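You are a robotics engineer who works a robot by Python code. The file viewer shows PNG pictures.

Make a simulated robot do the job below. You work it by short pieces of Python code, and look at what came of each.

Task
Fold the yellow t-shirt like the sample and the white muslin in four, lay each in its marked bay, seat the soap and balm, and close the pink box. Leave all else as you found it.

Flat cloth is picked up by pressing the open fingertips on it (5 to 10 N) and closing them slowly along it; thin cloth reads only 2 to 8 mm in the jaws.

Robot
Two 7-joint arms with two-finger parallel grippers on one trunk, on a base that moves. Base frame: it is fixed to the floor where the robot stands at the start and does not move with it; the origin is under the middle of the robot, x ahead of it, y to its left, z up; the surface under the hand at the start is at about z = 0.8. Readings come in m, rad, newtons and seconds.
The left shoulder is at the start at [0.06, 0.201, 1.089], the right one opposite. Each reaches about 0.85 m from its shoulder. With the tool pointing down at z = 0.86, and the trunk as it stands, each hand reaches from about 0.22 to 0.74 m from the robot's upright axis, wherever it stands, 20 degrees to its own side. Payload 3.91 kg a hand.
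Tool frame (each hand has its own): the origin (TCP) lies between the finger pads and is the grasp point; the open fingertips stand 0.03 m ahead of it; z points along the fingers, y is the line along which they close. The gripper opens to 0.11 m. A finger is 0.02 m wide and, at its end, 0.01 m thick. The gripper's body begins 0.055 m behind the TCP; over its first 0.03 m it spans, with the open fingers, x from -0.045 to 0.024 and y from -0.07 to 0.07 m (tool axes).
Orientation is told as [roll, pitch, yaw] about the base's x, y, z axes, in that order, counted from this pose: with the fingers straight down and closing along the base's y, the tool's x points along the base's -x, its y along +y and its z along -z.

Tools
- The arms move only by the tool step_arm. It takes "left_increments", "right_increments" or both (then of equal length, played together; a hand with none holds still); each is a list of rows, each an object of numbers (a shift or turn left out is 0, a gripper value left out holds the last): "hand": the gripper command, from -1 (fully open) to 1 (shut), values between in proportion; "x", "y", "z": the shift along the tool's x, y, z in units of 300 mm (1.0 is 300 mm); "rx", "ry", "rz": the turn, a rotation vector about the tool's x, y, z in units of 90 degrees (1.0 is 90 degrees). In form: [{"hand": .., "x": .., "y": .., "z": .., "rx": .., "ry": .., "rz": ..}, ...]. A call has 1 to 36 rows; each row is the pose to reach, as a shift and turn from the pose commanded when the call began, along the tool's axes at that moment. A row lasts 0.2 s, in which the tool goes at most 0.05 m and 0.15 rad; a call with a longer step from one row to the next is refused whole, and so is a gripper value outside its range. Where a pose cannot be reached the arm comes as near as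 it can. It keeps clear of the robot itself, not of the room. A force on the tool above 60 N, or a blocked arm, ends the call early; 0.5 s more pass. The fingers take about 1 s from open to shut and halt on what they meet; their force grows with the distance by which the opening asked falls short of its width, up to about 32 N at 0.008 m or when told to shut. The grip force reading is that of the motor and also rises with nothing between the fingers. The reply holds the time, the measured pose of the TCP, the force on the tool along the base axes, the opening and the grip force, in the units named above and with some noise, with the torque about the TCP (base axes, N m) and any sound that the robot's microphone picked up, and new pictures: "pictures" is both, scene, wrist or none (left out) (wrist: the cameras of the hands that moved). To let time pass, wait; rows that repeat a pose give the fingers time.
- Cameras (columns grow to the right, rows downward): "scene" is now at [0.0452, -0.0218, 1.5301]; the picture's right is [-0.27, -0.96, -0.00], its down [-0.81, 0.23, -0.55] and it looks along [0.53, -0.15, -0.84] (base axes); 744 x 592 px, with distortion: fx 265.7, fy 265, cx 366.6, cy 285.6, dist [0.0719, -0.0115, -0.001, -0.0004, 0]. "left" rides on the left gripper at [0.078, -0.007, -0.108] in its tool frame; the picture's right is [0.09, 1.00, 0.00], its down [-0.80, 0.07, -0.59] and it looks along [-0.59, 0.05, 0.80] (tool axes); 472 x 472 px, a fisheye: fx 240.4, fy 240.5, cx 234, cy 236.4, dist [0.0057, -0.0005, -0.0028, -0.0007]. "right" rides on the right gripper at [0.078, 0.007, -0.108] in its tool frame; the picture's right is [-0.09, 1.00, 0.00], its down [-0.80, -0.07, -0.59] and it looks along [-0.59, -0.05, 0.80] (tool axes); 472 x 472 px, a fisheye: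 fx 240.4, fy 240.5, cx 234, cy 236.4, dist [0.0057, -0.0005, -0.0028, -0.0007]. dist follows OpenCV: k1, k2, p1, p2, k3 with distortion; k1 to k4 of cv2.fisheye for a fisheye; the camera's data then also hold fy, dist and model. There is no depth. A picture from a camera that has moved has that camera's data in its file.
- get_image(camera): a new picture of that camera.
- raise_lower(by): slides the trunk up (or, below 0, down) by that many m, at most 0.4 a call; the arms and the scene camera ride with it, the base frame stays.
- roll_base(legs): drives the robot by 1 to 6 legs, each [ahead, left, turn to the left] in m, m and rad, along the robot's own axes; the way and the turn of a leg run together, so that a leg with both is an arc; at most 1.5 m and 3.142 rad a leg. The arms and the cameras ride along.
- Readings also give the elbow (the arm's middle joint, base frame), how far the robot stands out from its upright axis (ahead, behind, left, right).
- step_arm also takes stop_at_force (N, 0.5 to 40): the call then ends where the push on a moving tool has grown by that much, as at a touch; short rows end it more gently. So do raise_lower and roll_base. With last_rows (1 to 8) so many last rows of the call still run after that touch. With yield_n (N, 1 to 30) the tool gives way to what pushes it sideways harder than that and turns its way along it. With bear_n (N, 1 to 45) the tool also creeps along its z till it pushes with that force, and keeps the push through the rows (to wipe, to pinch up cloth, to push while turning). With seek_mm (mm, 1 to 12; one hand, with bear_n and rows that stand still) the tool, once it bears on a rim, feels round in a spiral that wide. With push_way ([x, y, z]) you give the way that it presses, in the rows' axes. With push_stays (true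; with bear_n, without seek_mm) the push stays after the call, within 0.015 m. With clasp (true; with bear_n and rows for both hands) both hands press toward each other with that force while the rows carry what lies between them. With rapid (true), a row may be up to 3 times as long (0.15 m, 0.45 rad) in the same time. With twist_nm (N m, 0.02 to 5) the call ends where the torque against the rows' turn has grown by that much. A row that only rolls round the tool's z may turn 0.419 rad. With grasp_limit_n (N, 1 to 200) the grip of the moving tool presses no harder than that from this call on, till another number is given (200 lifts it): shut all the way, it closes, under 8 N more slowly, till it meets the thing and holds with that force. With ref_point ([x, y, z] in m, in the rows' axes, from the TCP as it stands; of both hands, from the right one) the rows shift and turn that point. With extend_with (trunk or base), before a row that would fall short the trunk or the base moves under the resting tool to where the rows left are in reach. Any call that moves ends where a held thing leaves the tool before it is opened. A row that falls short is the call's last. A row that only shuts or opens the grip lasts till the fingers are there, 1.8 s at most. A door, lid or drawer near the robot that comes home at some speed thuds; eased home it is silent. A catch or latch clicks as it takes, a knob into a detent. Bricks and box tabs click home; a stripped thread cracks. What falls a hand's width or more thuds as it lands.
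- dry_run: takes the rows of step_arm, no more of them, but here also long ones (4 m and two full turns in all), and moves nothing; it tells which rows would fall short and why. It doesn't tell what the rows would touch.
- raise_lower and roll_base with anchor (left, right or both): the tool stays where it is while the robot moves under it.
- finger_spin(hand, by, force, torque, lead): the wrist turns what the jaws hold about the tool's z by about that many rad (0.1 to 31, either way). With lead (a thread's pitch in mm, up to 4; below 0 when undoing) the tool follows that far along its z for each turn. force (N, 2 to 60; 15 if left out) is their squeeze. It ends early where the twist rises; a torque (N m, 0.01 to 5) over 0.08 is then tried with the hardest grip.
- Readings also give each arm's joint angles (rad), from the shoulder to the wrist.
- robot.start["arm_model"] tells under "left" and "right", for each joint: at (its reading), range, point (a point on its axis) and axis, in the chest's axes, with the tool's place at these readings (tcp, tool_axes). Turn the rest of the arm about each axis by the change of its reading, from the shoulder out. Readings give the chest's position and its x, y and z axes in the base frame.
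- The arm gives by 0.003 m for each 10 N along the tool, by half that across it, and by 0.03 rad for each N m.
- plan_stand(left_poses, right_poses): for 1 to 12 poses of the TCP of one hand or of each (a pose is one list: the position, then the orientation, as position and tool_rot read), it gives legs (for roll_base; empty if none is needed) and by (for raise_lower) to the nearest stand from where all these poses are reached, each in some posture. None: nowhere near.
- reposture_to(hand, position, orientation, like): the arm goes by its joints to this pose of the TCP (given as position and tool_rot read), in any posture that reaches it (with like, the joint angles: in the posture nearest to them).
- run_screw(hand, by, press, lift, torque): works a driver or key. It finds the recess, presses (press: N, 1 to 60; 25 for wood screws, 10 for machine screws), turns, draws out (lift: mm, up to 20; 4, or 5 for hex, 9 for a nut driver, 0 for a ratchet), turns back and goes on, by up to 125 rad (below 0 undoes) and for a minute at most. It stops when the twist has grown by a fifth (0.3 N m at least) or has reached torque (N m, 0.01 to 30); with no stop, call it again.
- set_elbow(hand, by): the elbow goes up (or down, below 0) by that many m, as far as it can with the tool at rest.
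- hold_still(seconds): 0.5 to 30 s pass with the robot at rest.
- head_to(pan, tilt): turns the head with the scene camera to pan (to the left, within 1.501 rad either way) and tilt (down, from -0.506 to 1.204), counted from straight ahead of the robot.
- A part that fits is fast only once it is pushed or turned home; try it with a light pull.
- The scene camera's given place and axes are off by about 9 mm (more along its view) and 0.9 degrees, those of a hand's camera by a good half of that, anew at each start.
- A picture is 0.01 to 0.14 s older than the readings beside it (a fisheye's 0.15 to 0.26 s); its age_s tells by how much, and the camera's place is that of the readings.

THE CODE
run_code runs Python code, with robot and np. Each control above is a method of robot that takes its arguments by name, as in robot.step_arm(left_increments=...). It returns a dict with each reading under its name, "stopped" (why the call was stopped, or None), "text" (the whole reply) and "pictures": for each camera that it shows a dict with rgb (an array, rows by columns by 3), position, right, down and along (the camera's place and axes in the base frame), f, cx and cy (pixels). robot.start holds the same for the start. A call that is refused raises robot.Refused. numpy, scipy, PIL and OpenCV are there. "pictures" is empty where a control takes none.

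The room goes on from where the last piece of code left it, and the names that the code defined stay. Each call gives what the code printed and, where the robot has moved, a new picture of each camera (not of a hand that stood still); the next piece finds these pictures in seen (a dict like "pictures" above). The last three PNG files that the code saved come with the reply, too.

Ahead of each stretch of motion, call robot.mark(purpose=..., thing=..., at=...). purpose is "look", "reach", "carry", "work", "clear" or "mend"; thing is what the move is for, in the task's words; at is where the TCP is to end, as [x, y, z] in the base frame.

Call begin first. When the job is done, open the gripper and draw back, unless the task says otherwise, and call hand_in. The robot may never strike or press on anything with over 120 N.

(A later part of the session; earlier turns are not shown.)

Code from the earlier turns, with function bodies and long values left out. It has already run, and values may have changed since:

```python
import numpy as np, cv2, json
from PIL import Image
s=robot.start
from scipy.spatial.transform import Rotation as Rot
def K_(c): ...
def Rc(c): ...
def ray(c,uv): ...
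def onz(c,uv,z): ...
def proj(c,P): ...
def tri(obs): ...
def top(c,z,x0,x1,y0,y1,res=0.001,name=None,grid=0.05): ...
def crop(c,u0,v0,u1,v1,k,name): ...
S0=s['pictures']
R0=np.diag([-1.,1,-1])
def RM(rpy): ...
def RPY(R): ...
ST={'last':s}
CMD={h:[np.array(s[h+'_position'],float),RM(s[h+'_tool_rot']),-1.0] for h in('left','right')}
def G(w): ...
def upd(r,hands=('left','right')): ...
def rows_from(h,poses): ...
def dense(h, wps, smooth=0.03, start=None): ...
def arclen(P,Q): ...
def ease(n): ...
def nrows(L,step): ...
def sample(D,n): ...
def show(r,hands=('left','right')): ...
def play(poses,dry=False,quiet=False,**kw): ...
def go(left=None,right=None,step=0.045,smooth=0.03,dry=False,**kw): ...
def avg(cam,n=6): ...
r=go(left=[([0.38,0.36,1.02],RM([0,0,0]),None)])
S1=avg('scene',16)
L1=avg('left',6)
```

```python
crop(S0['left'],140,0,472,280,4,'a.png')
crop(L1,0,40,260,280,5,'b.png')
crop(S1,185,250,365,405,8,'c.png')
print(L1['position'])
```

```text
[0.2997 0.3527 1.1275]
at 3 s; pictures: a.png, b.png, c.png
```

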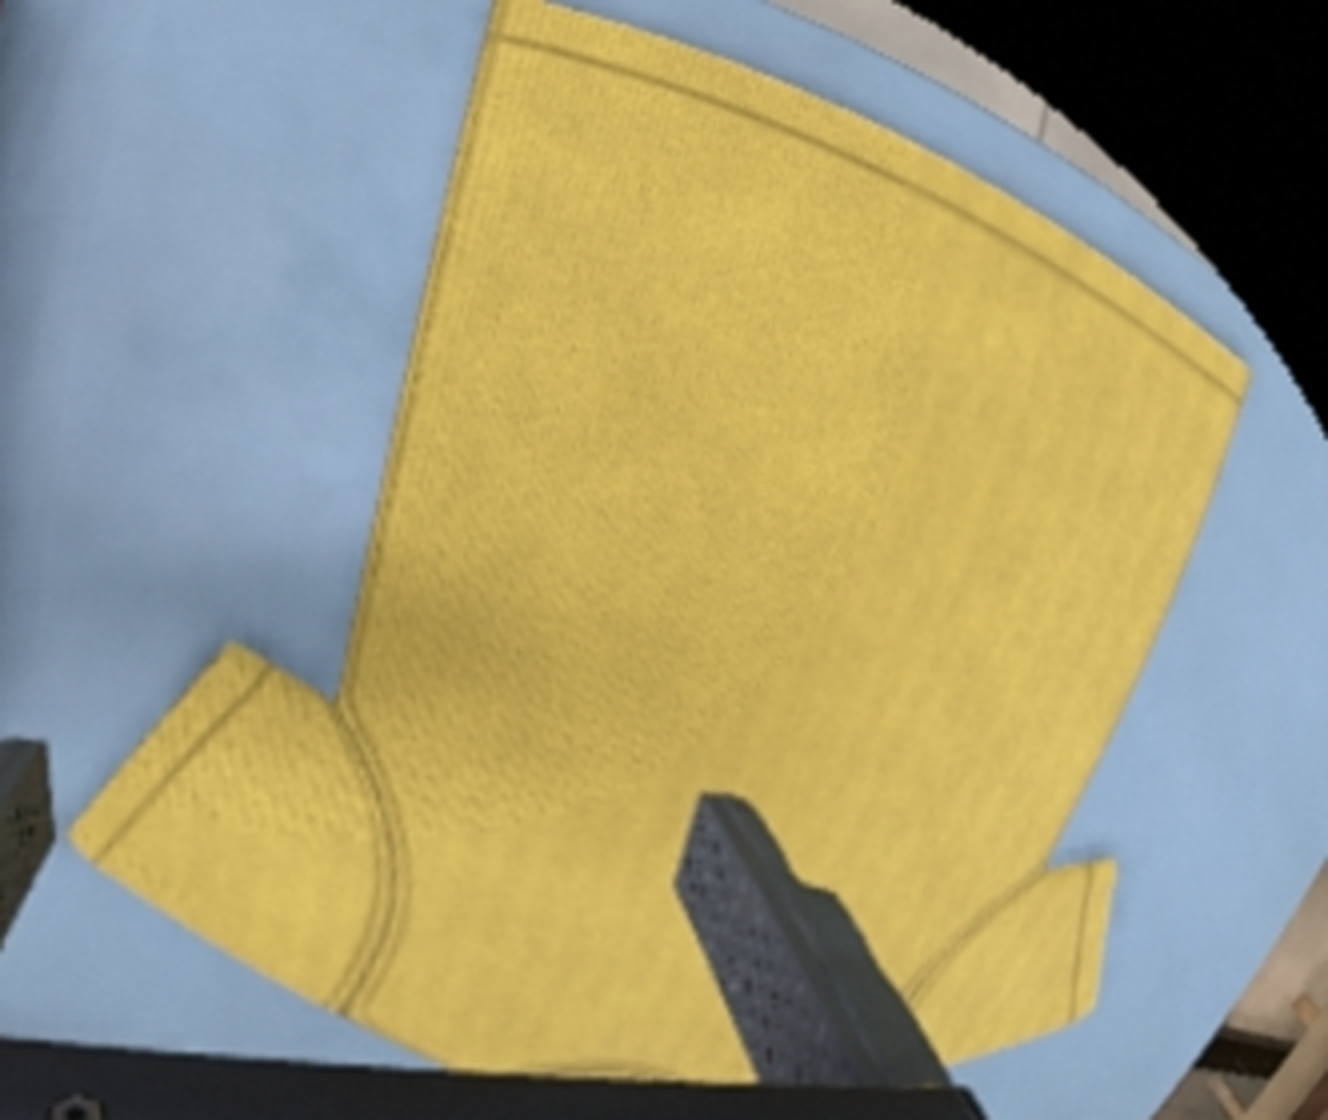

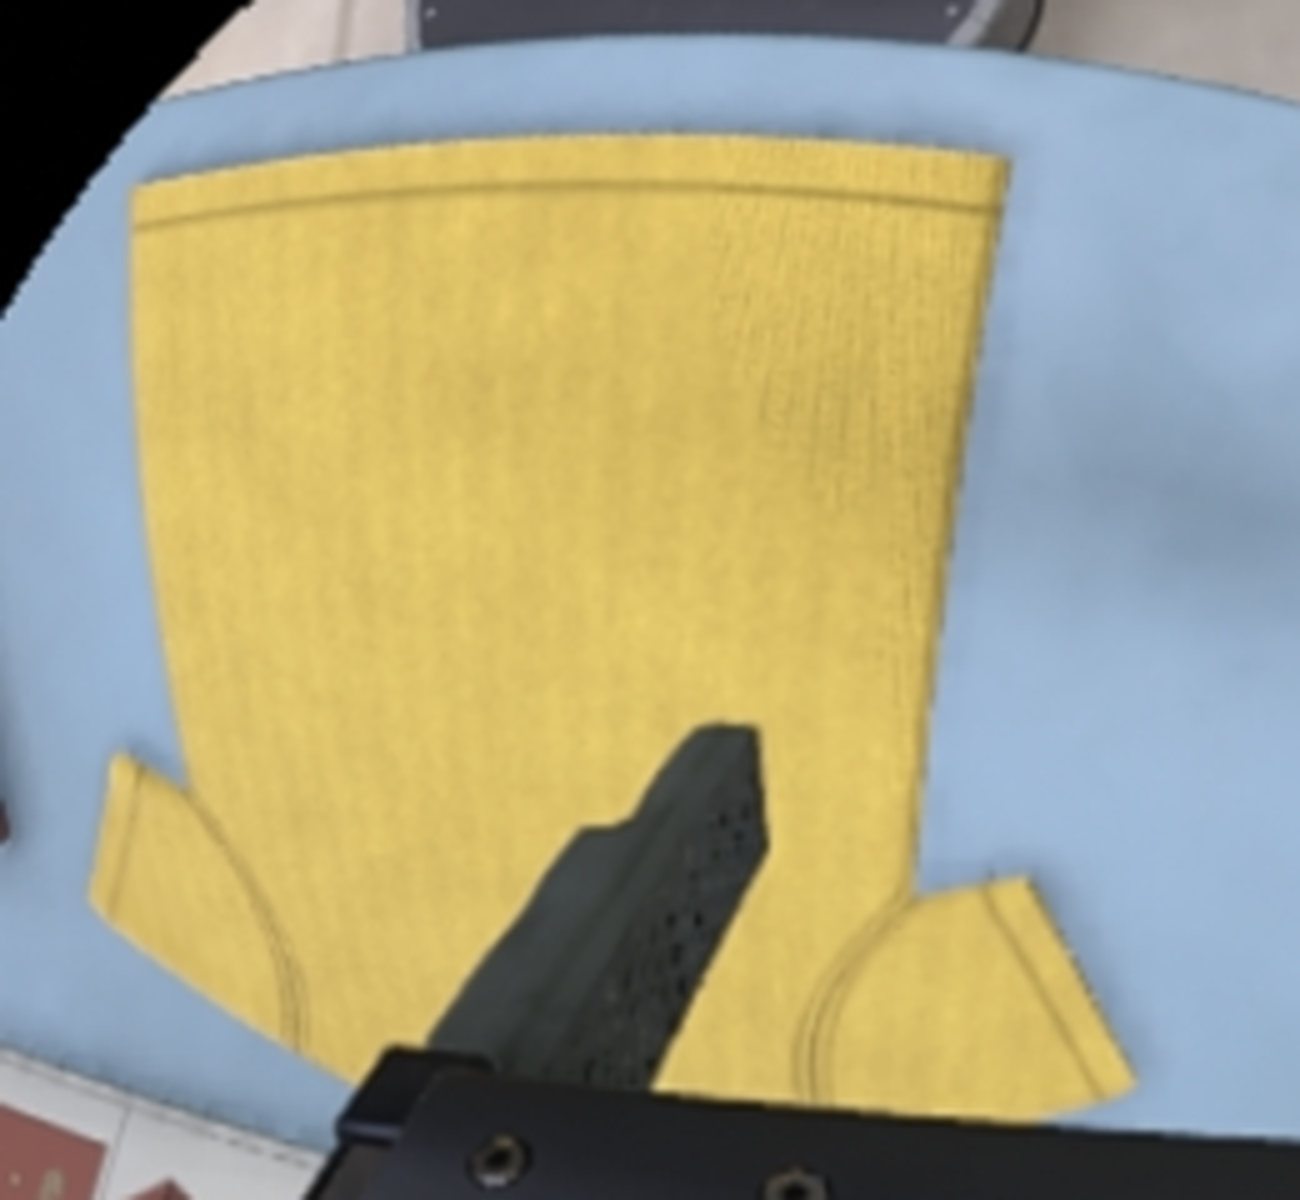

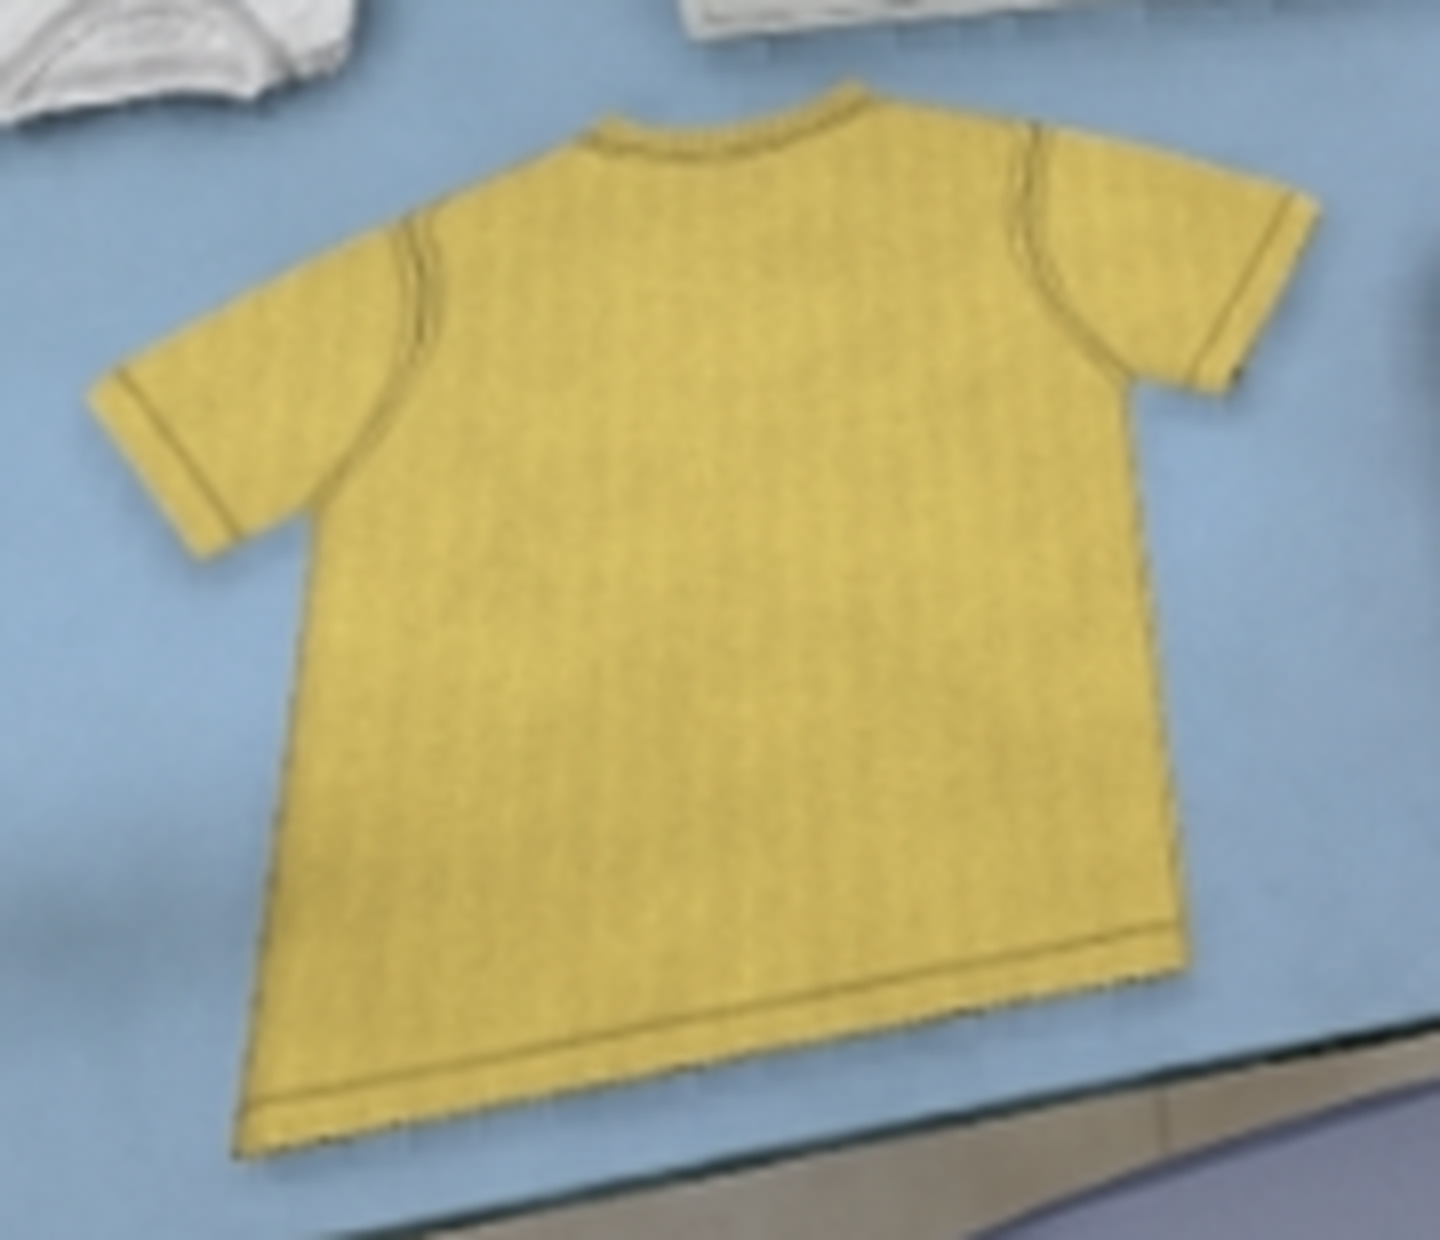

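```python
def U(u0,v0,k): return lambda a,b:(u0+a/k-0.5,v0+b/k-0.5)
a=U(140,0,4);b=U(0,40,5);c=U(185,250,8)
pts={'hemL':(a(1252,370),b(1013,158),c(232,1162)),
'hemR':(None,b(131,186),c(1190,970)),
'pitL':(a(1044,868),b(917,893),c(314,512)),
'pitR':(a(338,700),b(188,790),c(1130,380)),
'lowL':(a(1116,858),b(1030,877),c(200,562)),
'lowR':(a(230,641),b(115,750),c(1226,396)),
'tipL':(a(1095,1010),b(1138,1087),c(84,396)),
'tipR':(a(68,838),b(88,906),c(1324,204))}
for k,(p,q,w) in pts.items():
    if p: print(k,tri([(S0['left'],p),(L1,q)]))
    print('    at z .803', onz(S0['left'],p,.803)[0] if p else None, onz(L1,q,.803)[0], onz(S1,w,.803)[0])
# fingertip check
P=np.array(s['left_position']);R=RM(s['left_tool_rot'])
for t in([0.01,0.055,0.03],[-0.01,0.055,0.03],[0.01,-0.055,0.03],[-0.01,-0.055,0.03]):
    print(t,proj(S0['left'],P+R@np.array(t))[0], proj(S0['right'],np.array(s['right_position'])+RM(s['right_tool_rot'])@np.array(t))[0])
crop(S0['left'],110,170,360,250,6,'a.png');crop(S0['right'],110,170,360,250,6,'b.png')
```

```text
hemL (array([0.2854, 0.311 , 0.7961]), [array([-0. ,  0.4]), array([-0.1, -0.5])])
    at z .803 [0.2867 0.3034 0.803 ] [0.2864 0.312  0.803 ] [0.2889 0.31   0.803 ]
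    at z .803 None [0.2543 0.018  0.803 ] [0.2621 0.0109 0.803 ]
pitL (array([0.5157, 0.2873, 0.7945]), [array([ 0. , -0.3]), array([0. , 0.3])])
    at z .803 [0.5119 0.279  0.803 ] [0.5096 0.289  0.803 ] [0.5205 0.2905 0.803 ]
pitR (array([ 0.4828, -0.0137,  0.7977]), [array([-0., -0.]), array([0., 0.])])
    at z .803 [ 0.4807 -0.0136  0.803 ] [ 0.4798 -0.0077  0.803 ] [ 0.4947 -0.0128  0.803 ]
lowL (array([0.5038, 0.3252, 0.7979]), [array([0., 0.]), array([0., 0.])])
    at z .803 [0.5014 0.3194 0.803 ] [0.5007 0.3257 0.803 ] [0.5102 0.3293 0.803 ]
lowR (array([ 0.4635, -0.0489,  0.8004]), [array([-0. , -0.4]), array([0. , 0.2])])
    at z .803 [ 0.4631 -0.0486  0.803 ] [ 0.4617 -0.0457  0.803 ] [ 0.4772 -0.0478  0.803 ]
tipL (array([0.5884, 0.3662, 0.7987]), [array([0. , 0.5]), array([ 0. , -0.5])])
    at z .803 [0.584  0.3598 0.803 ] [0.5857 0.3661 0.803 ] [0.5963 0.3731 0.803 ]
tipR (array([ 0.5393, -0.1067,  0.8012]), [array([-0. , -0.2]), array([0. , 0.1])])
    at z .803 [ 0.5386 -0.1061  0.803 ] [ 0.5377 -0.1041  0.803 ] [ 0.5574 -0.1071  0.803 ]
[0.01, 0.055, 0.03] [316.115  203.9753] [316.1576 186.2919]
[-0.01, 0.055, 0.03] [308.8451 228.0474] [313.7227 212.4074]
[0.01, -0.055, 0.03] [152.3744 191.062 ] [150.7994 199.6881]
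[-0.01, -0.055, 0.03] [154.8652 216.6865] [158.125  224.2381]
at 3 s; pictures: a.png, b.png
```

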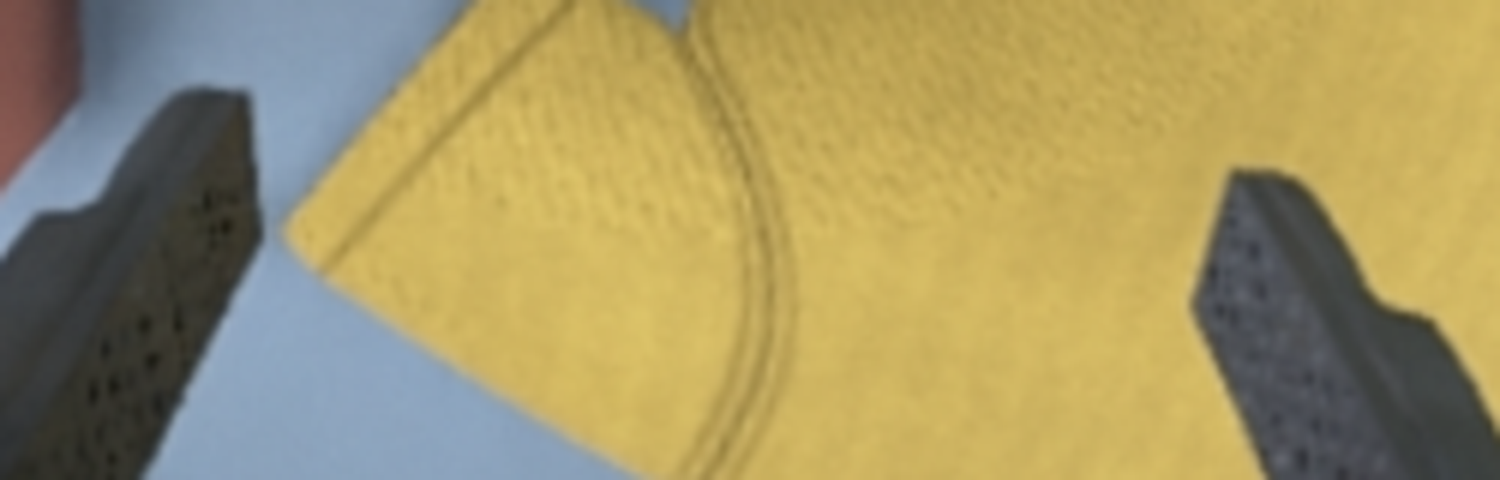

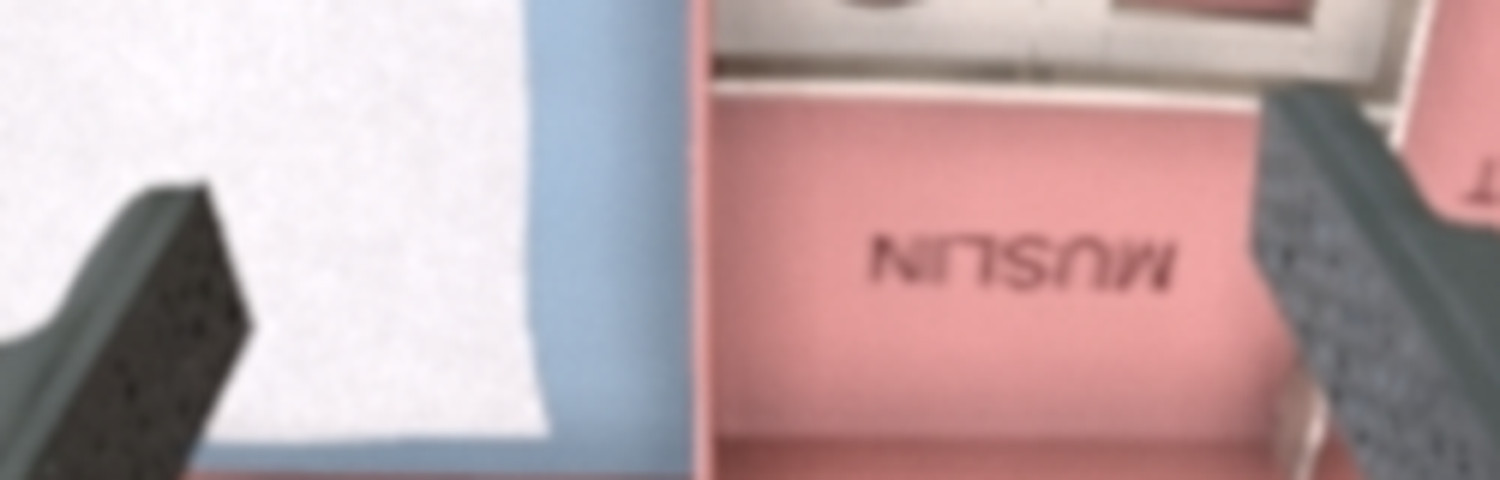

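```python
crop(S0['right'],50,100,472,290,4,'a.png')
crop(S1,355,230,675,370,5,'b.png')
crop(S0['left'],0,0,160,320,4,'c.png')
```

```text
at 3 s; pictures: a.png, b.png, c.png
```

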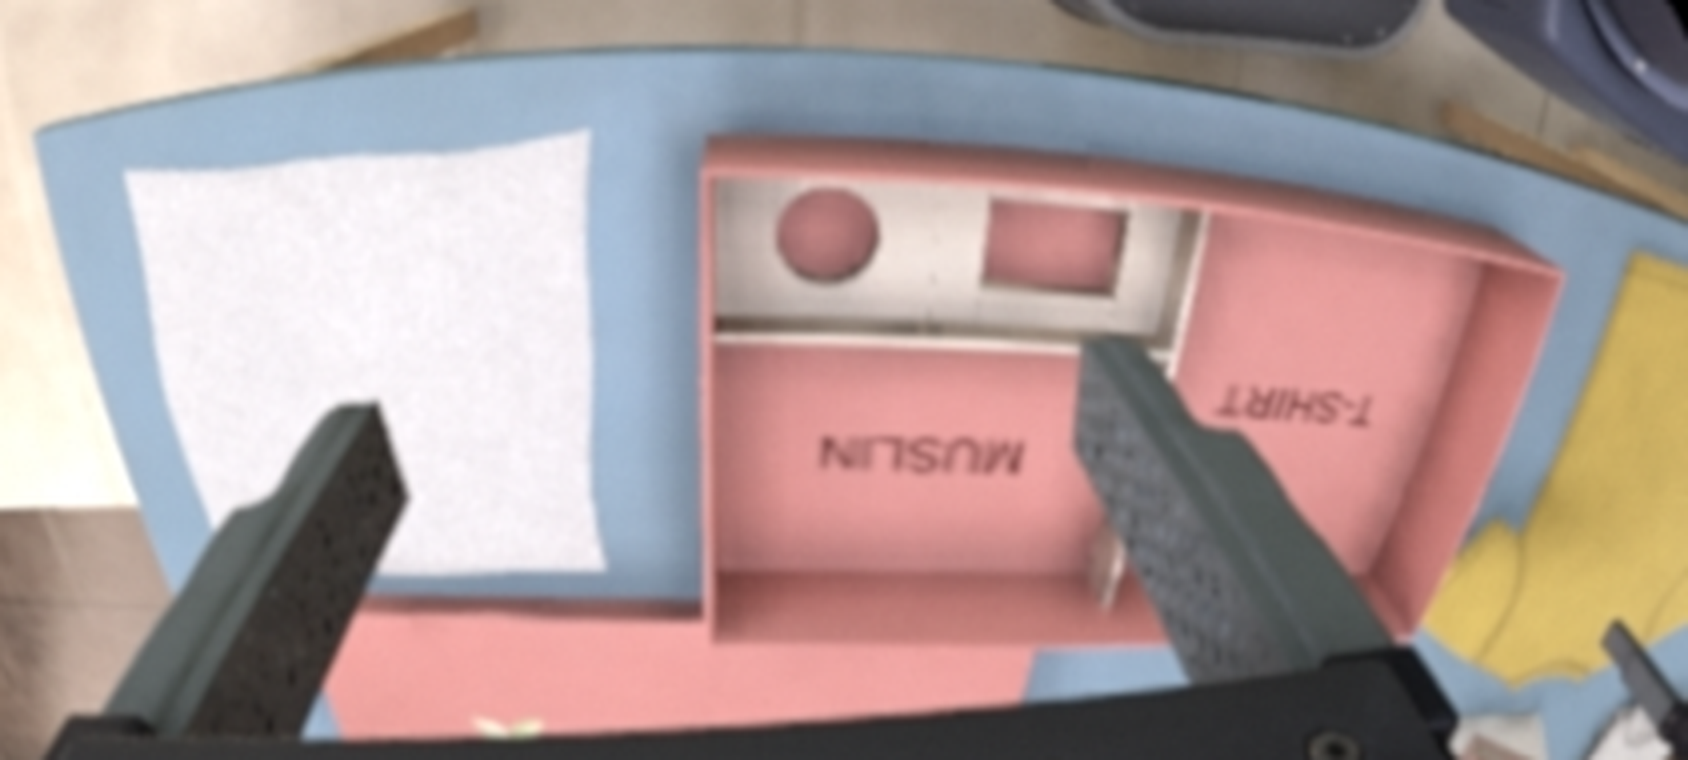

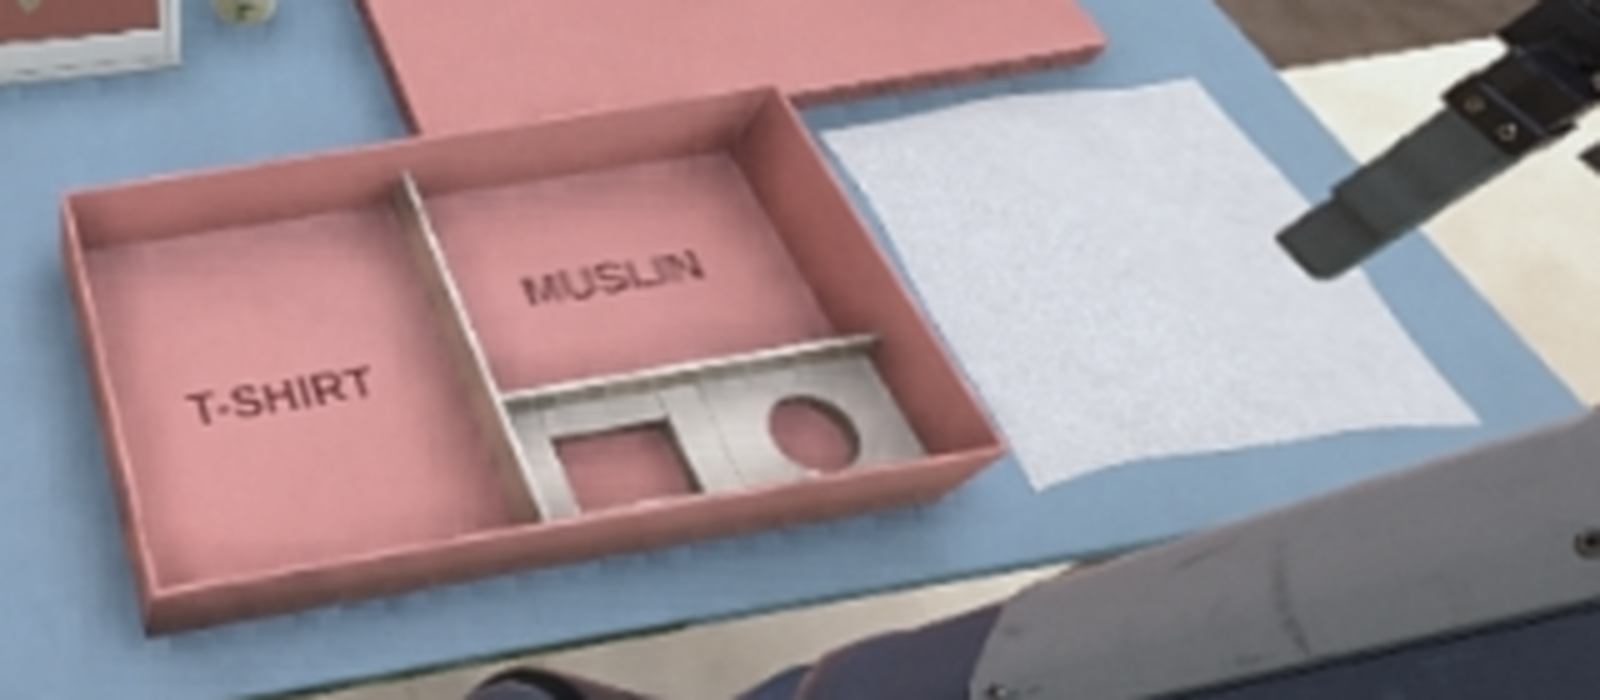

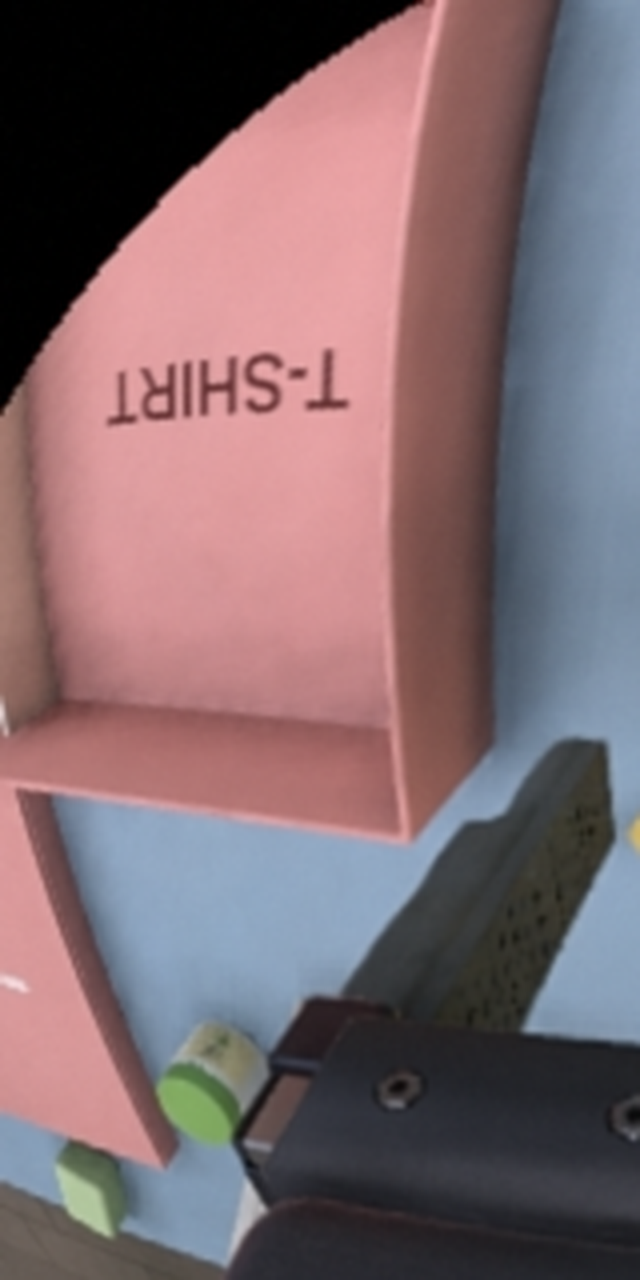

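```python
from scipy.optimize import least_squares
CAL={k:np.zeros(6) for k in('scene','left','right')}
def cal(c,name,d=None):
    d=CAL[name] if d is None else d
    Rm=Rc(c);u,_,vt=np.linalg.svd(Rm);Rm=u@vt
    o=dict(c);o['position']=np.array(c['position'])+Rm.T@d[:3]
    R2=Rot.from_rotvec(d[3:]).as_matrix().T@Rm
    o['right'],o['down'],o['along']=R2;return o
OBS=[];KNOWN=[];ZC={}
for k,(p,q,w) in pts.items():
    if p: OBS.append((S0['left'],'left',k,p))
    OBS.append((L1,'left',k,q));OBS.append((S1,'scene',k,w));ZC[k]=('t',0.004,0.002)
r_=U(50,100,4);s_=U(355,230,5);l_=U(0,0,4)
def add(k,z=None,r=None,sc=None,l=None):
    if r: OBS.append((S0['right'],'right',k,r_(*r)))
    if sc: OBS.append((S1,'scene',k,s_(*sc)))
    if l: OBS.append((S0['left'],'left',k,l_(*l)))
    if z: ZC[k]=z
add('mNL',('t',0.001,0.001),r=(590,128),sc=(1036,491))
add('mNR',('t',0.001,0.001),r=(123,170),sc=(1483,423))
add('mFL',('t',0.001,0.001),r=(606,570),sc=(820,133))
add('bNL',('b',0,0.0005),r=(1564,272),sc=(146,597))
add('bNR',('b',0,0.0005),r=(703,173),sc=(1006,448))
add('bFR',('b',0,0.0005),r=(706,643),sc=(779,86))
add('bFL',('b',0,0.0005),r=(1412,640),sc=(61,193),l=(411,841))
add('bFL0',('t',0,0.001),l=(494,742))
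add('bNL0',('t',0,0.001),sc=(147,636))
add('bNR0',('t',0,0.001),r=(708,136),sc=(941,497))
add('T1',('t',0.003,0.002),r=(1360,423),sc=(200,397),l=(328,404))
add('T2',('t',0.003,0.002),r=(1226,416),sc=(358,371),l=(122,421))
add('soapFL',None,r=(1117,297),sc=(549,438));add('soapFR',None,r=(979,288),sc=(668,418))
add('balmH',None,r=(828,235),sc=(815,434))
add('divF',None,r=(1106,608),sc=(406,174),l=(4,730))
add('hemR',r=(1634,252));add('lowR',r=(1497,518))
fl=U(110,170,6)
PL=np.array(s['left_position']);RL=RM(s['left_tool_rot']);PR=np.array(s['right_position']);RR=RM(s['right_tool_rot'])
for t,ul,ur in(([0.01,0.055,0.03],(1232,170),(1263,90)),([-0.01,0.055,0.03],(1191,304),(1250,252)),([0.01,-0.055,0.03],(250,91),(207,182)),([-0.01,-0.055,0.03],(264,238),(254,325))):
    KNOWN.append((S0['left'],'left',PL+RL@np.array(t),fl(*ul),1.0));KNOWN.append((S0['right'],'right',PR+RR@np.array(t),fl(*ur),1.0))
ZT=[0.795,0.01]
def bundle(verbose=True):
    names=sorted({o[2] for o in OBS});X0=[]
    for n in names:
        ob=[(cal(o[0],o[1]),o[3]) for o in OBS if o[2]==n]
        X0.append(tri(ob)[0] if len(ob)>1 else onz(ob[0][0],ob[0][1],0.8)[0])
    cams=['scene','left','right'];idx={n:i for i,n in enumerate(names)}
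    def res(x):
        D={c:x[6*i:6*i+6] for i,c in enumerate(cams)};zt,zb=x[18],x[19];X=x[20:].reshape(-1,3);out=[];cache={}
        def cc(c,n):
            if id(c) not in cache: cache[id(c)]=cal(c,n,D[n])
            return cache[id(c)]
        for c,n,k,uv in OBS: out+=list((proj(cc(c,n),X[idx[k]])[0]-uv)/0.6)
        for c,n,P,uv,sg in KNOWN: out+=list((proj(cc(c,n),P)[0]-uv)/sg)
        for k,(w,dz,sg) in ZC.items():
            if k in idx: out.append((X[idx[k]][2]-(zt if w=='t' else zb)-dz)/sg)
        for c in cams:
            f=1 if c=='scene' else 0.6
            out+=list(D[c][:3]/(np.array([0.005,0.005,0.009])*f))+list(D[c][3:]/(0.01*f))
        out.append((zt-ZT[0])/ZT[1]);out.append((zb-0.86)/0.05)
        return np.array(out)
    x0=np.r_[np.concatenate([CAL[c] for c in cams]),0.795,0.86,np.ravel(X0)]
    o=least_squares(res,x0,loss='soft_l1',f_scale=2,x_scale=0.01)
    for i,c in enumerate(cams): CAL[c]=o.x[6*i:6*i+6]
    PT={n:o.x[20:].reshape(-1,3)[idx[n]] for n in names}
    print('rms',np.sqrt(np.mean(o.fun**2)),'zt',o.x[18],'zb',o.x[19]);print(CAL)
    if verbose:
        for n in names: print(n,PT[n],[np.round(proj(cal(o_[0],o_[1]),PT[n])[0]-o_[3],1).tolist() for o_ in OBS if o_[2]==n])
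        print([np.round(proj(cal(c,n),P)[0]-uv,1).tolist() for c,n,P,uv,sg in KNOWN])
    return PT
PT=bundle()
```

```text
rms 0.4719072355719293 zt 0.797109286624376 zb 0.8649670256667527
{'scene': array([-0.0004,  0.0008,  0.0061, -0.0118,  0.0021,  0.0155]), 'left': array([ 0.0005,  0.0046,  0.0001, -0.0011,  0.0028,  0.0012]), 'right': array([ 0.0024, -0.0013,  0.0103, -0.0033, -0.0098,  0.0029])}
T1 [ 0.3844 -0.2048  0.8013] [[-0.3, 0.1], [-0.0, -0.1], [0.1, -0.1]]
T2 [ 0.3746 -0.3038  0.8013] [[-0.2, -0.3], [-0.1, -0.3], [0.1, -0.0]]
bFL [ 0.5112 -0.1555  0.8651] [[-0.4, -0.3], [0.3, 0.0], [0.3, 0.0]]
bFL0 [ 0.5104 -0.1555  0.7971] [[0.0, -0.0]]
bFR [ 0.4594 -0.6113  0.865 ] [[-0.1, 0.0], [-0.2, 0.1]]
bNL [ 0.2543 -0.1247  0.8648] [[0.6, 0.3], [0.5, 0.1]]
bNL0 [ 0.2549 -0.1276  0.7971] [[0.0, 0.0]]
bNR [ 0.2072 -0.5836  0.8649] [[0.1, -0.1], [0.1, -0.3]]
bNR0 [ 0.2061 -0.5846  0.7975] [[-0.4, -0.0], [-0.6, 0.3]]
balmH [ 0.2557 -0.5317  0.814 ] [[-0.0, -0.0], [-0.0, -0.0]]
divF [ 0.4812 -0.3766  0.8379] [[0.1, 0.1], [0.2, -0.1], [0.1, -0.0]]
hemL [0.2893 0.3128 0.7997] [[-0.0, 0.6], [-0.2, -0.5], [-0.1, -0.2]]
hemR [0.2577 0.0149 0.8004] [[-0.2, -0.0], [-0.3, -0.2], [-0.0, -0.2]]
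lowL [0.5076 0.3272 0.8013] [[-0.1, -0.1], [-0.0, 0.1], [-0.1, 0.1]]
lowR [ 0.4681 -0.0473  0.8014] [[0.0, -0.3], [0.2, 0.2], [0.1, -0.1], [-0.1, 0.2]]
mFL [ 0.4559 -0.6737  0.7981] [[-0.1, 0.1], [-0.1, 0.2]]
mNL [ 0.1955 -0.6384  0.798 ] [[0.1, 0.0], [0.1, -0.1]]
mNR [ 0.165  -0.8968  0.798 ] [[0.3, 0.1], [0.3, -0.1]]
pitL [0.5189 0.2892 0.7989] [[0.4, -0.3], [-0.2, 0.5], [0.0, -0.0]]
pitR [ 0.4868 -0.0119  0.8   ] [[0.0, -0.1], [-0.2, 0.1], [-0.2, -0.0]]
soapFL [ 0.2945 -0.3859  0.8151] [[-0.0, 0.1], [0.0, 0.1]]
soapFR [ 0.2878 -0.4585  0.8133] [[-0.0, 0.1], [0.0, 0.1]]
tipL [0.5925 0.3684 0.8019] [[-0.1, 0.4], [0.1, -0.3], [0.1, 0.2]]
tipR [ 0.5447 -0.1059  0.8015] [[-0.2, -0.1], [0.2, 0.2], [-0.1, 0.2]]
[[-0.2, -0.9], [0.2, -0.8], [-0.5, 1.2], [-0.2, 0.2], [0.1, -0.5], [0.1, -0.8], [0.2, 0.9], [0.6, 1.2]]
at 3 s; pictures: none, as the robot has not moved
```

```python
O=(PT['hemL']+PT['hemR'])/2; td=(PT['hemL']-PT['hemR']+PT['tipL']-PT['tipR'])[:2];td/=np.linalg.norm(td);sd=np.array([td[1],-td[0]]);YAW=np.arctan2(sd[1],sd[0])
def W(s_,t_,z): return np.r_[O[:2]+sd*s_+td*t_,z]
def ST_(p): return np.array([(p[:2]-O[:2])@sd,(p[:2]-O[:2])@td])
print(O,YAW)
for k in pts: print(k,ST_(PT[k]))
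C1=cal(S1,'scene');c=U(185,250,8)
for k,uv in dict(colL=(606,116),colR=(853,78),colM=(725,128),shL=(410,212),shR=(1037,120),nL=(580,142),nR=(880,93)).items(): print(k,ST_(onz(C1,c(*uv),0.801)[0]))
sm=U(145,155,10)
q=[onz(C1,sm(*uv),z)[0] for uv,z in(((405,700),.815),((868,648),.815),((835,1010),.812),((280,1050),.812),((410,1105),.81),((715,1075),.81))]
print(np.array([ST_(p) for p in q]))
cd=U(240,140,10);print('card foot',onz(C1,cd(315,1150),.797),onz(C1,cd(1512,1028),.797))
def topW(c,z,s0,s1,t0,t1,res=0.0005,name=None,grid=0.05,Wf=None):
    Wf=Wf or W
    ss=np.arange(s1,s0,-res); ts=np.arange(t1,t0,-res);A,B=np.meshgrid(ss,ts,indexing='ij')
    o=Wf(0,0,z);P=o+A.reshape(-1,1)*(Wf(1,0,z)-o)+B.reshape(-1,1)*(Wf(0,1,z)-o)
    uv=proj(c,P).reshape(A.shape+(2,)).astype(np.float32)
    im=cv2.remap(np.ascontiguousarray(c['rgb']),uv[...,0],uv[...,1],cv2.INTER_CUBIC);ov=im.copy()
    xs=np.arange(np.ceil(s0/grid)*grid,s1,grid);ys=np.arange(np.ceil(t0/grid)*grid,t1,grid)
    for x in xs: r=int(round((s1-x)/res)); cv2.line(ov,(0,r),(im.shape[1],r),(255,0,0),1)
    for y in ys: q=int(round((t1-y)/res)); cv2.line(ov,(q,0),(q,im.shape[0]),(255,0,0),1)
    im=cv2.addWeighted(ov,0.35,im,0.65,0)
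    for x in xs: cv2.putText(im,'%.2f'%x,(2,int(round((s1-x)/res))-2),0,0.45,(0,0,0),1)
    for y in ys: cv2.putText(im,'%.2f'%y,(int(round((t1-y)/res))+2,12),0,0.45,(0,0,0),1)
    if name: Image.fromarray(im).save(name)
    return im
topW(C1,0.801,-0.05,0.45,-0.3,0.3,0.0005,'a.png')
def RT(roll=0,pitch=0,yaw=0): # turn about the shirt's s, t axes after a yaw from the shirt's frame
    return Rot.from_euler('z',YAW).as_matrix()@Rot.from_euler('xy',[roll,pitch]).as_matrix()@Rot.from_euler('z',yaw).as_matrix()@R0
def tipTCP(p,R): return np.array(p)-R[:,2]*0.03
test={'left':[(W(0.28,0.2,0.90),RT(),G(.04)),(W(0.28,0.2,0.83),RT(),G(.04)),(W(0.28,0.08,0.92),RT(0.3),1),(W(0.28,-0.04,0.85),RT(0.65),1)],
'right':[(np.array([0.33,-0.2,1.0]),RT(),G(.04)),(W(0.02,0.12,0.83),RT(),G(.04)),(W(0.02,0.08,0.87),RT(0.3),1),(W(0.02,0.03,0.85),RT(0.65),1)]}
print(RT(0.65)[:,2]);play(test,dry=True);
```

```text
[0.2735 0.1638 0.8   ] -0.10243621717916557
hemL [0.0005 0.1498]
hemR [-0.0005 -0.1498]
pitL [0.2312 0.1498]
pitR [ 0.2302 -0.153 ]
lowL [0.2162 0.1864]
lowR [ 0.2151 -0.1902]
tipL [0.2964 0.2362]
tipR [ 0.2974 -0.2406]
colL [0.3994 0.0487]
colR [ 0.4011 -0.0532]
colM [0.3839 0.0002]
shL [0.3636 0.1245]
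shR [ 0.364  -0.1283]
nL [0.3875 0.0589]
nR [ 0.3908 -0.0641]
[[0.6165 0.3061]
 [0.6169 0.15  ]
 [0.4462 0.15  ]
 [0.4601 0.3218]
 [0.4309 0.2796]
 [0.4264 0.1867]]
card foot [[0.711  0.1338 0.797 ]] [[ 0.645  -0.2839  0.797 ]]
[ 0.0619  0.602  -0.7961]
every row is in reach
at 3 s; pictures: scene, a.png
```

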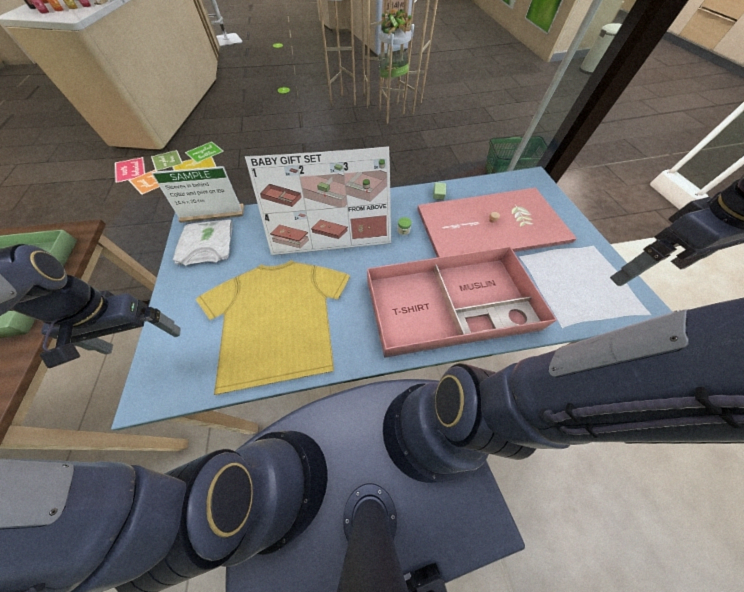

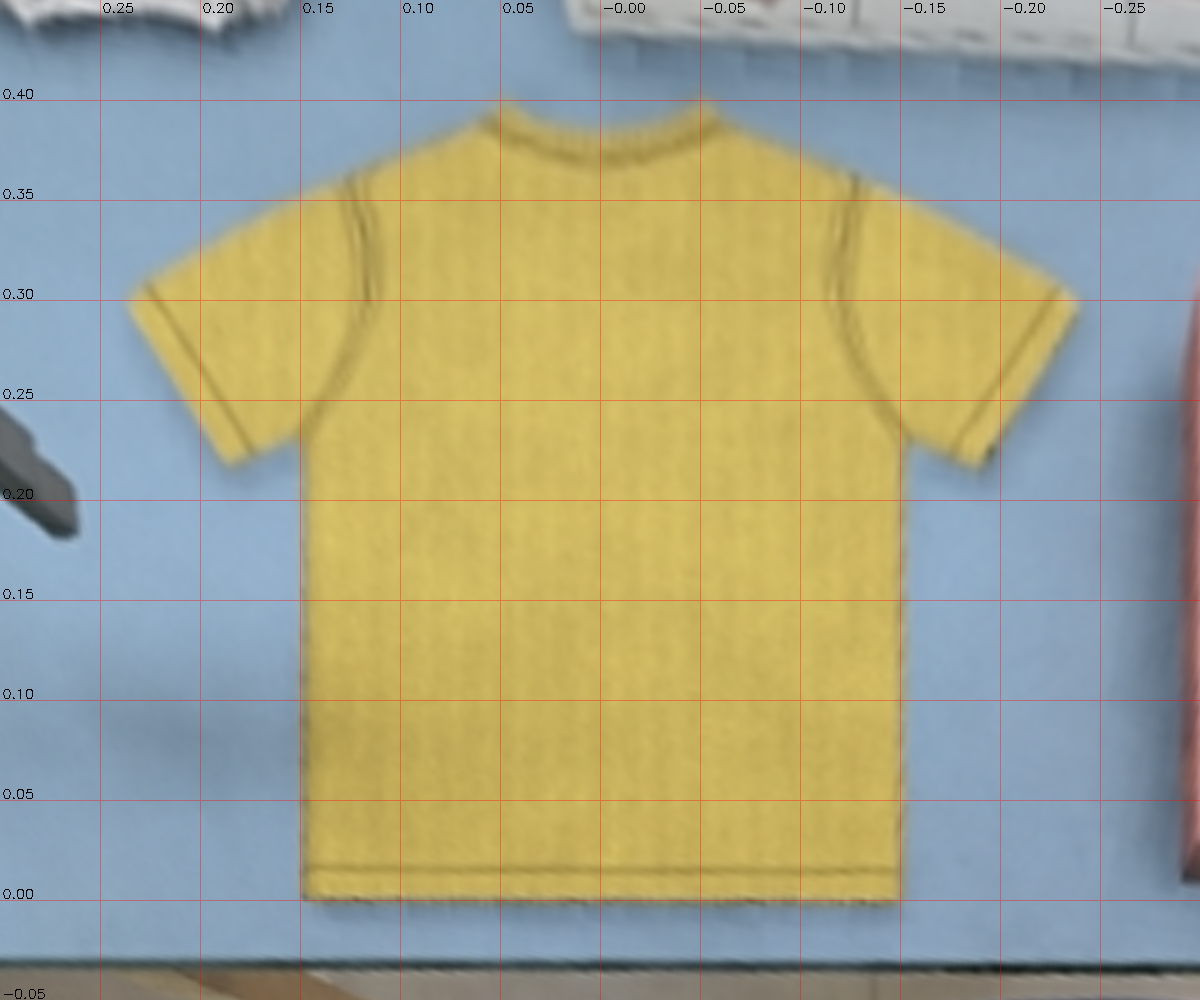

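```python
wl=[(W(0.29,0.202,0.92),RT(),G(.04)),(W(0.29,0.202,0.842),None,None)]
wr=[([0.31,-0.28,1.04],RT(),G(.08)),([0.33,0.12,0.97],None,G(.05)),(W(0.028,0.123,0.91),None,G(.036)),(W(0.028,0.123,0.842),None,None)]
r=go(left=wl,right=wr,dry=True,smooth=0.04)
if 'every row' in r['text']:
    robot.mark(purpose='reach',thing='yellow t-shirt',at=list(W(0.29,0.202,0.83)))
    r=go(left=wl,right=wr,smooth=0.04);print(r['text'])
```

```text
every row is in reach
t 8.8 stopped: None
  left p [0.5828, 0.3364, 0.8404] rot [-0.002, 0.003, -0.1] F [0.2, 0.1, 0.3] w 0.04 gf 0.1 elb [0.343, 0.303, 1.243]
  right p [0.3141, 0.2842, 0.8416] rot [0.002, -0.004, -0.099] F [-0.1, 0.1, 0.0] w 0.036 gf 0.2 elb [0.2689, 0.029, 1.221]
time_s: 8.8
left_position: [0.5828, 0.3364, 0.8404]
left_tool_rot: [-0.002, 0.003, -0.1]
left_ft_force: [0.2, 0.1, 0.3]
left_ft_torque: [-0.01, 0.02, 0.0]
left_gripper_width: 0.04
left_gripper_force: 0.1
left_joint angles: [0.15, 1.012, -0.216, 1.176, -0.199, 0.885, -0.237]
left_elbow: [0.343, 0.303, 1.243]
right_position: [0.3141, 0.2842, 0.8416]
right_tool_rot: [0.002, -0.004, -0.099]
right_ft_force: [-0.1, 0.1, 0.0]
right_ft_torque: [0.0, 0.0, -0.01]
right_gripper_width: 0.036
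right_gripper_force: 0.2
right_joint angles: [-0.895, 1.436, 0.279, 1.138, -0.585, 0.969, 1.506]
right_elbow: [0.2689, 0.029, 1.221]
left joints allow a turn about the tool's z of: [3.142, -2.269]
right joints allow a turn about the tool's z of: [1.92, -4.712]
trunk travel left (down, up): [-0.533, 0.057]
robot x, y, heading: [0.0004, 0.0015, 0.002]
stands out: [0.63, 0.29, 0.4, 0.3]
chest position: [0.0014, 0.001, 1.0909]
chest axes: [[1.0, 0.0, -0.0012], [0.0, 1.0, -0.0009], [0.0012, 0.0009, 1.0]]
head pan, tilt: [-0.274, 0.993]
at 9 s; pictures: scene, right, left
```

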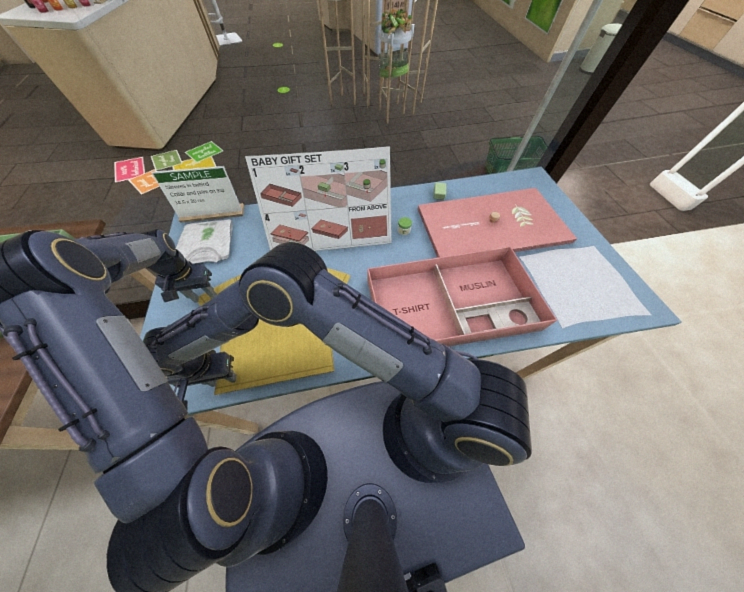

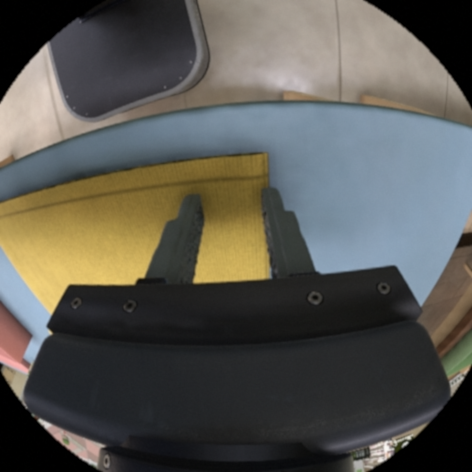

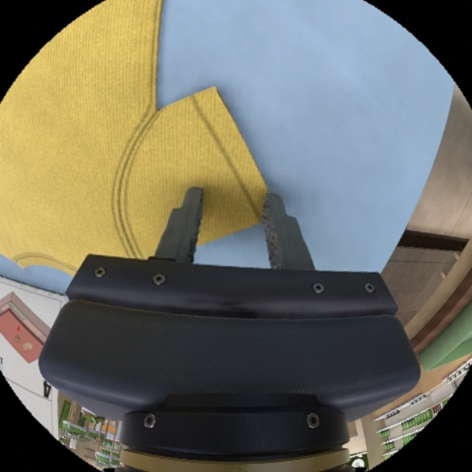

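```python
S2=avg('scene',10);L2=seen['left'];R2=seen['right']
topW(cal(L2,'left'),0.801,0.18,0.36,0.1,0.3,0.0003,'a.png',grid=0.02)
topW(cal(R2,'right'),0.801,-0.04,0.1,0.04,0.22,0.0003,'b.png',grid=0.02)
```

```text
at 9 s; pictures: a.png, b.png
```

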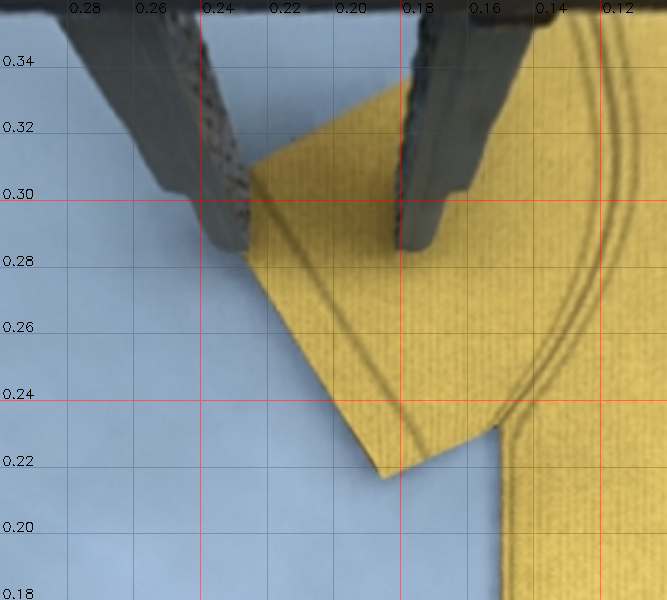

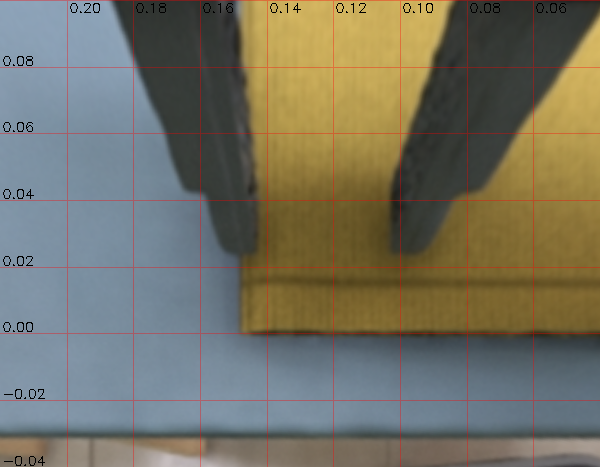

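```python
robot.mark(purpose='reach',thing='yellow t-shirt',at=list(W(0.292,0.200,0.83)))
pl=[(W(0.292,0.200,z),RT(),G(.04)) for z in(0.837,0.834,0.833,0.833,0.833,0.833)]
pr=[(W(0.028,0.122,z),RT(),G(.036)) for z in(0.837,0.834,0.833,0.833,0.833,0.833)]
r=play({'left':pl,'right':pr},bear_n=7);print(r['text'])
```

```text
t 10.2 stopped: None
  left p [0.5843, 0.3344, 0.8326] rot [0.0, 0.002, -0.1] F [-1.2, 0.5, 7.2] w 0.04 gf 0.1 elb [0.347, 0.302, 1.237]
  right p [0.3142, 0.2828, 0.832] rot [-0.002, -0.005, -0.099] F [-0.2, -0.6, 6.7] w 0.036 gf 0.1 elb [0.27, 0.031, 1.216]
time_s: 10.2
left_position: [0.5843, 0.3344, 0.8326]
left_tool_rot: [0.0, 0.002, -0.1]
left_ft_force: [-1.2, 0.5, 7.2]
left_mean force: [-1.49, 0.6, 9.63]
left_ft_torque: [0.03, 0.05, 0.01]
left_gripper_width: 0.04
left_gripper_force: 0.1
left_joint angles: [0.15, 1.033, -0.218, 1.164, -0.201, 0.874, -0.232]
left_elbow: [0.347, 0.302, 1.237]
right_position: [0.3142, 0.2828, 0.832]
right_tool_rot: [-0.002, -0.005, -0.099]
right_ft_force: [-0.2, -0.6, 6.7]
right_mean force: [-0.24, -0.64, 9.53]
right_ft_torque: [-0.08, -0.01, 0.0]
right_gripper_width: 0.036
right_gripper_force: 0.1
right_joint angles: [-0.895, 1.454, 0.271, 1.134, -0.586, 0.955, 1.506]
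right_elbow: [0.27, 0.031, 1.216]
left joints allow a turn about the tool's z of: [3.142, -2.443]
right joints allow a turn about the tool's z of: [1.92, -4.712]
trunk travel left (down, up): [-0.533, 0.057]
robot x, y, heading: [0.0004, 0.0015, 0.002]
stands out: [0.63, 0.29, 0.39, 0.3]
chest position: [0.0008, 0.0006, 1.0908]
chest axes: [[1.0, 0.0, -0.0007], [0.0, 1.0, -0.0006], [0.0007, 0.0006, 1.0]]
head pan, tilt: [-0.274, 0.993]
at 10 s; pictures: scene, right, left
```

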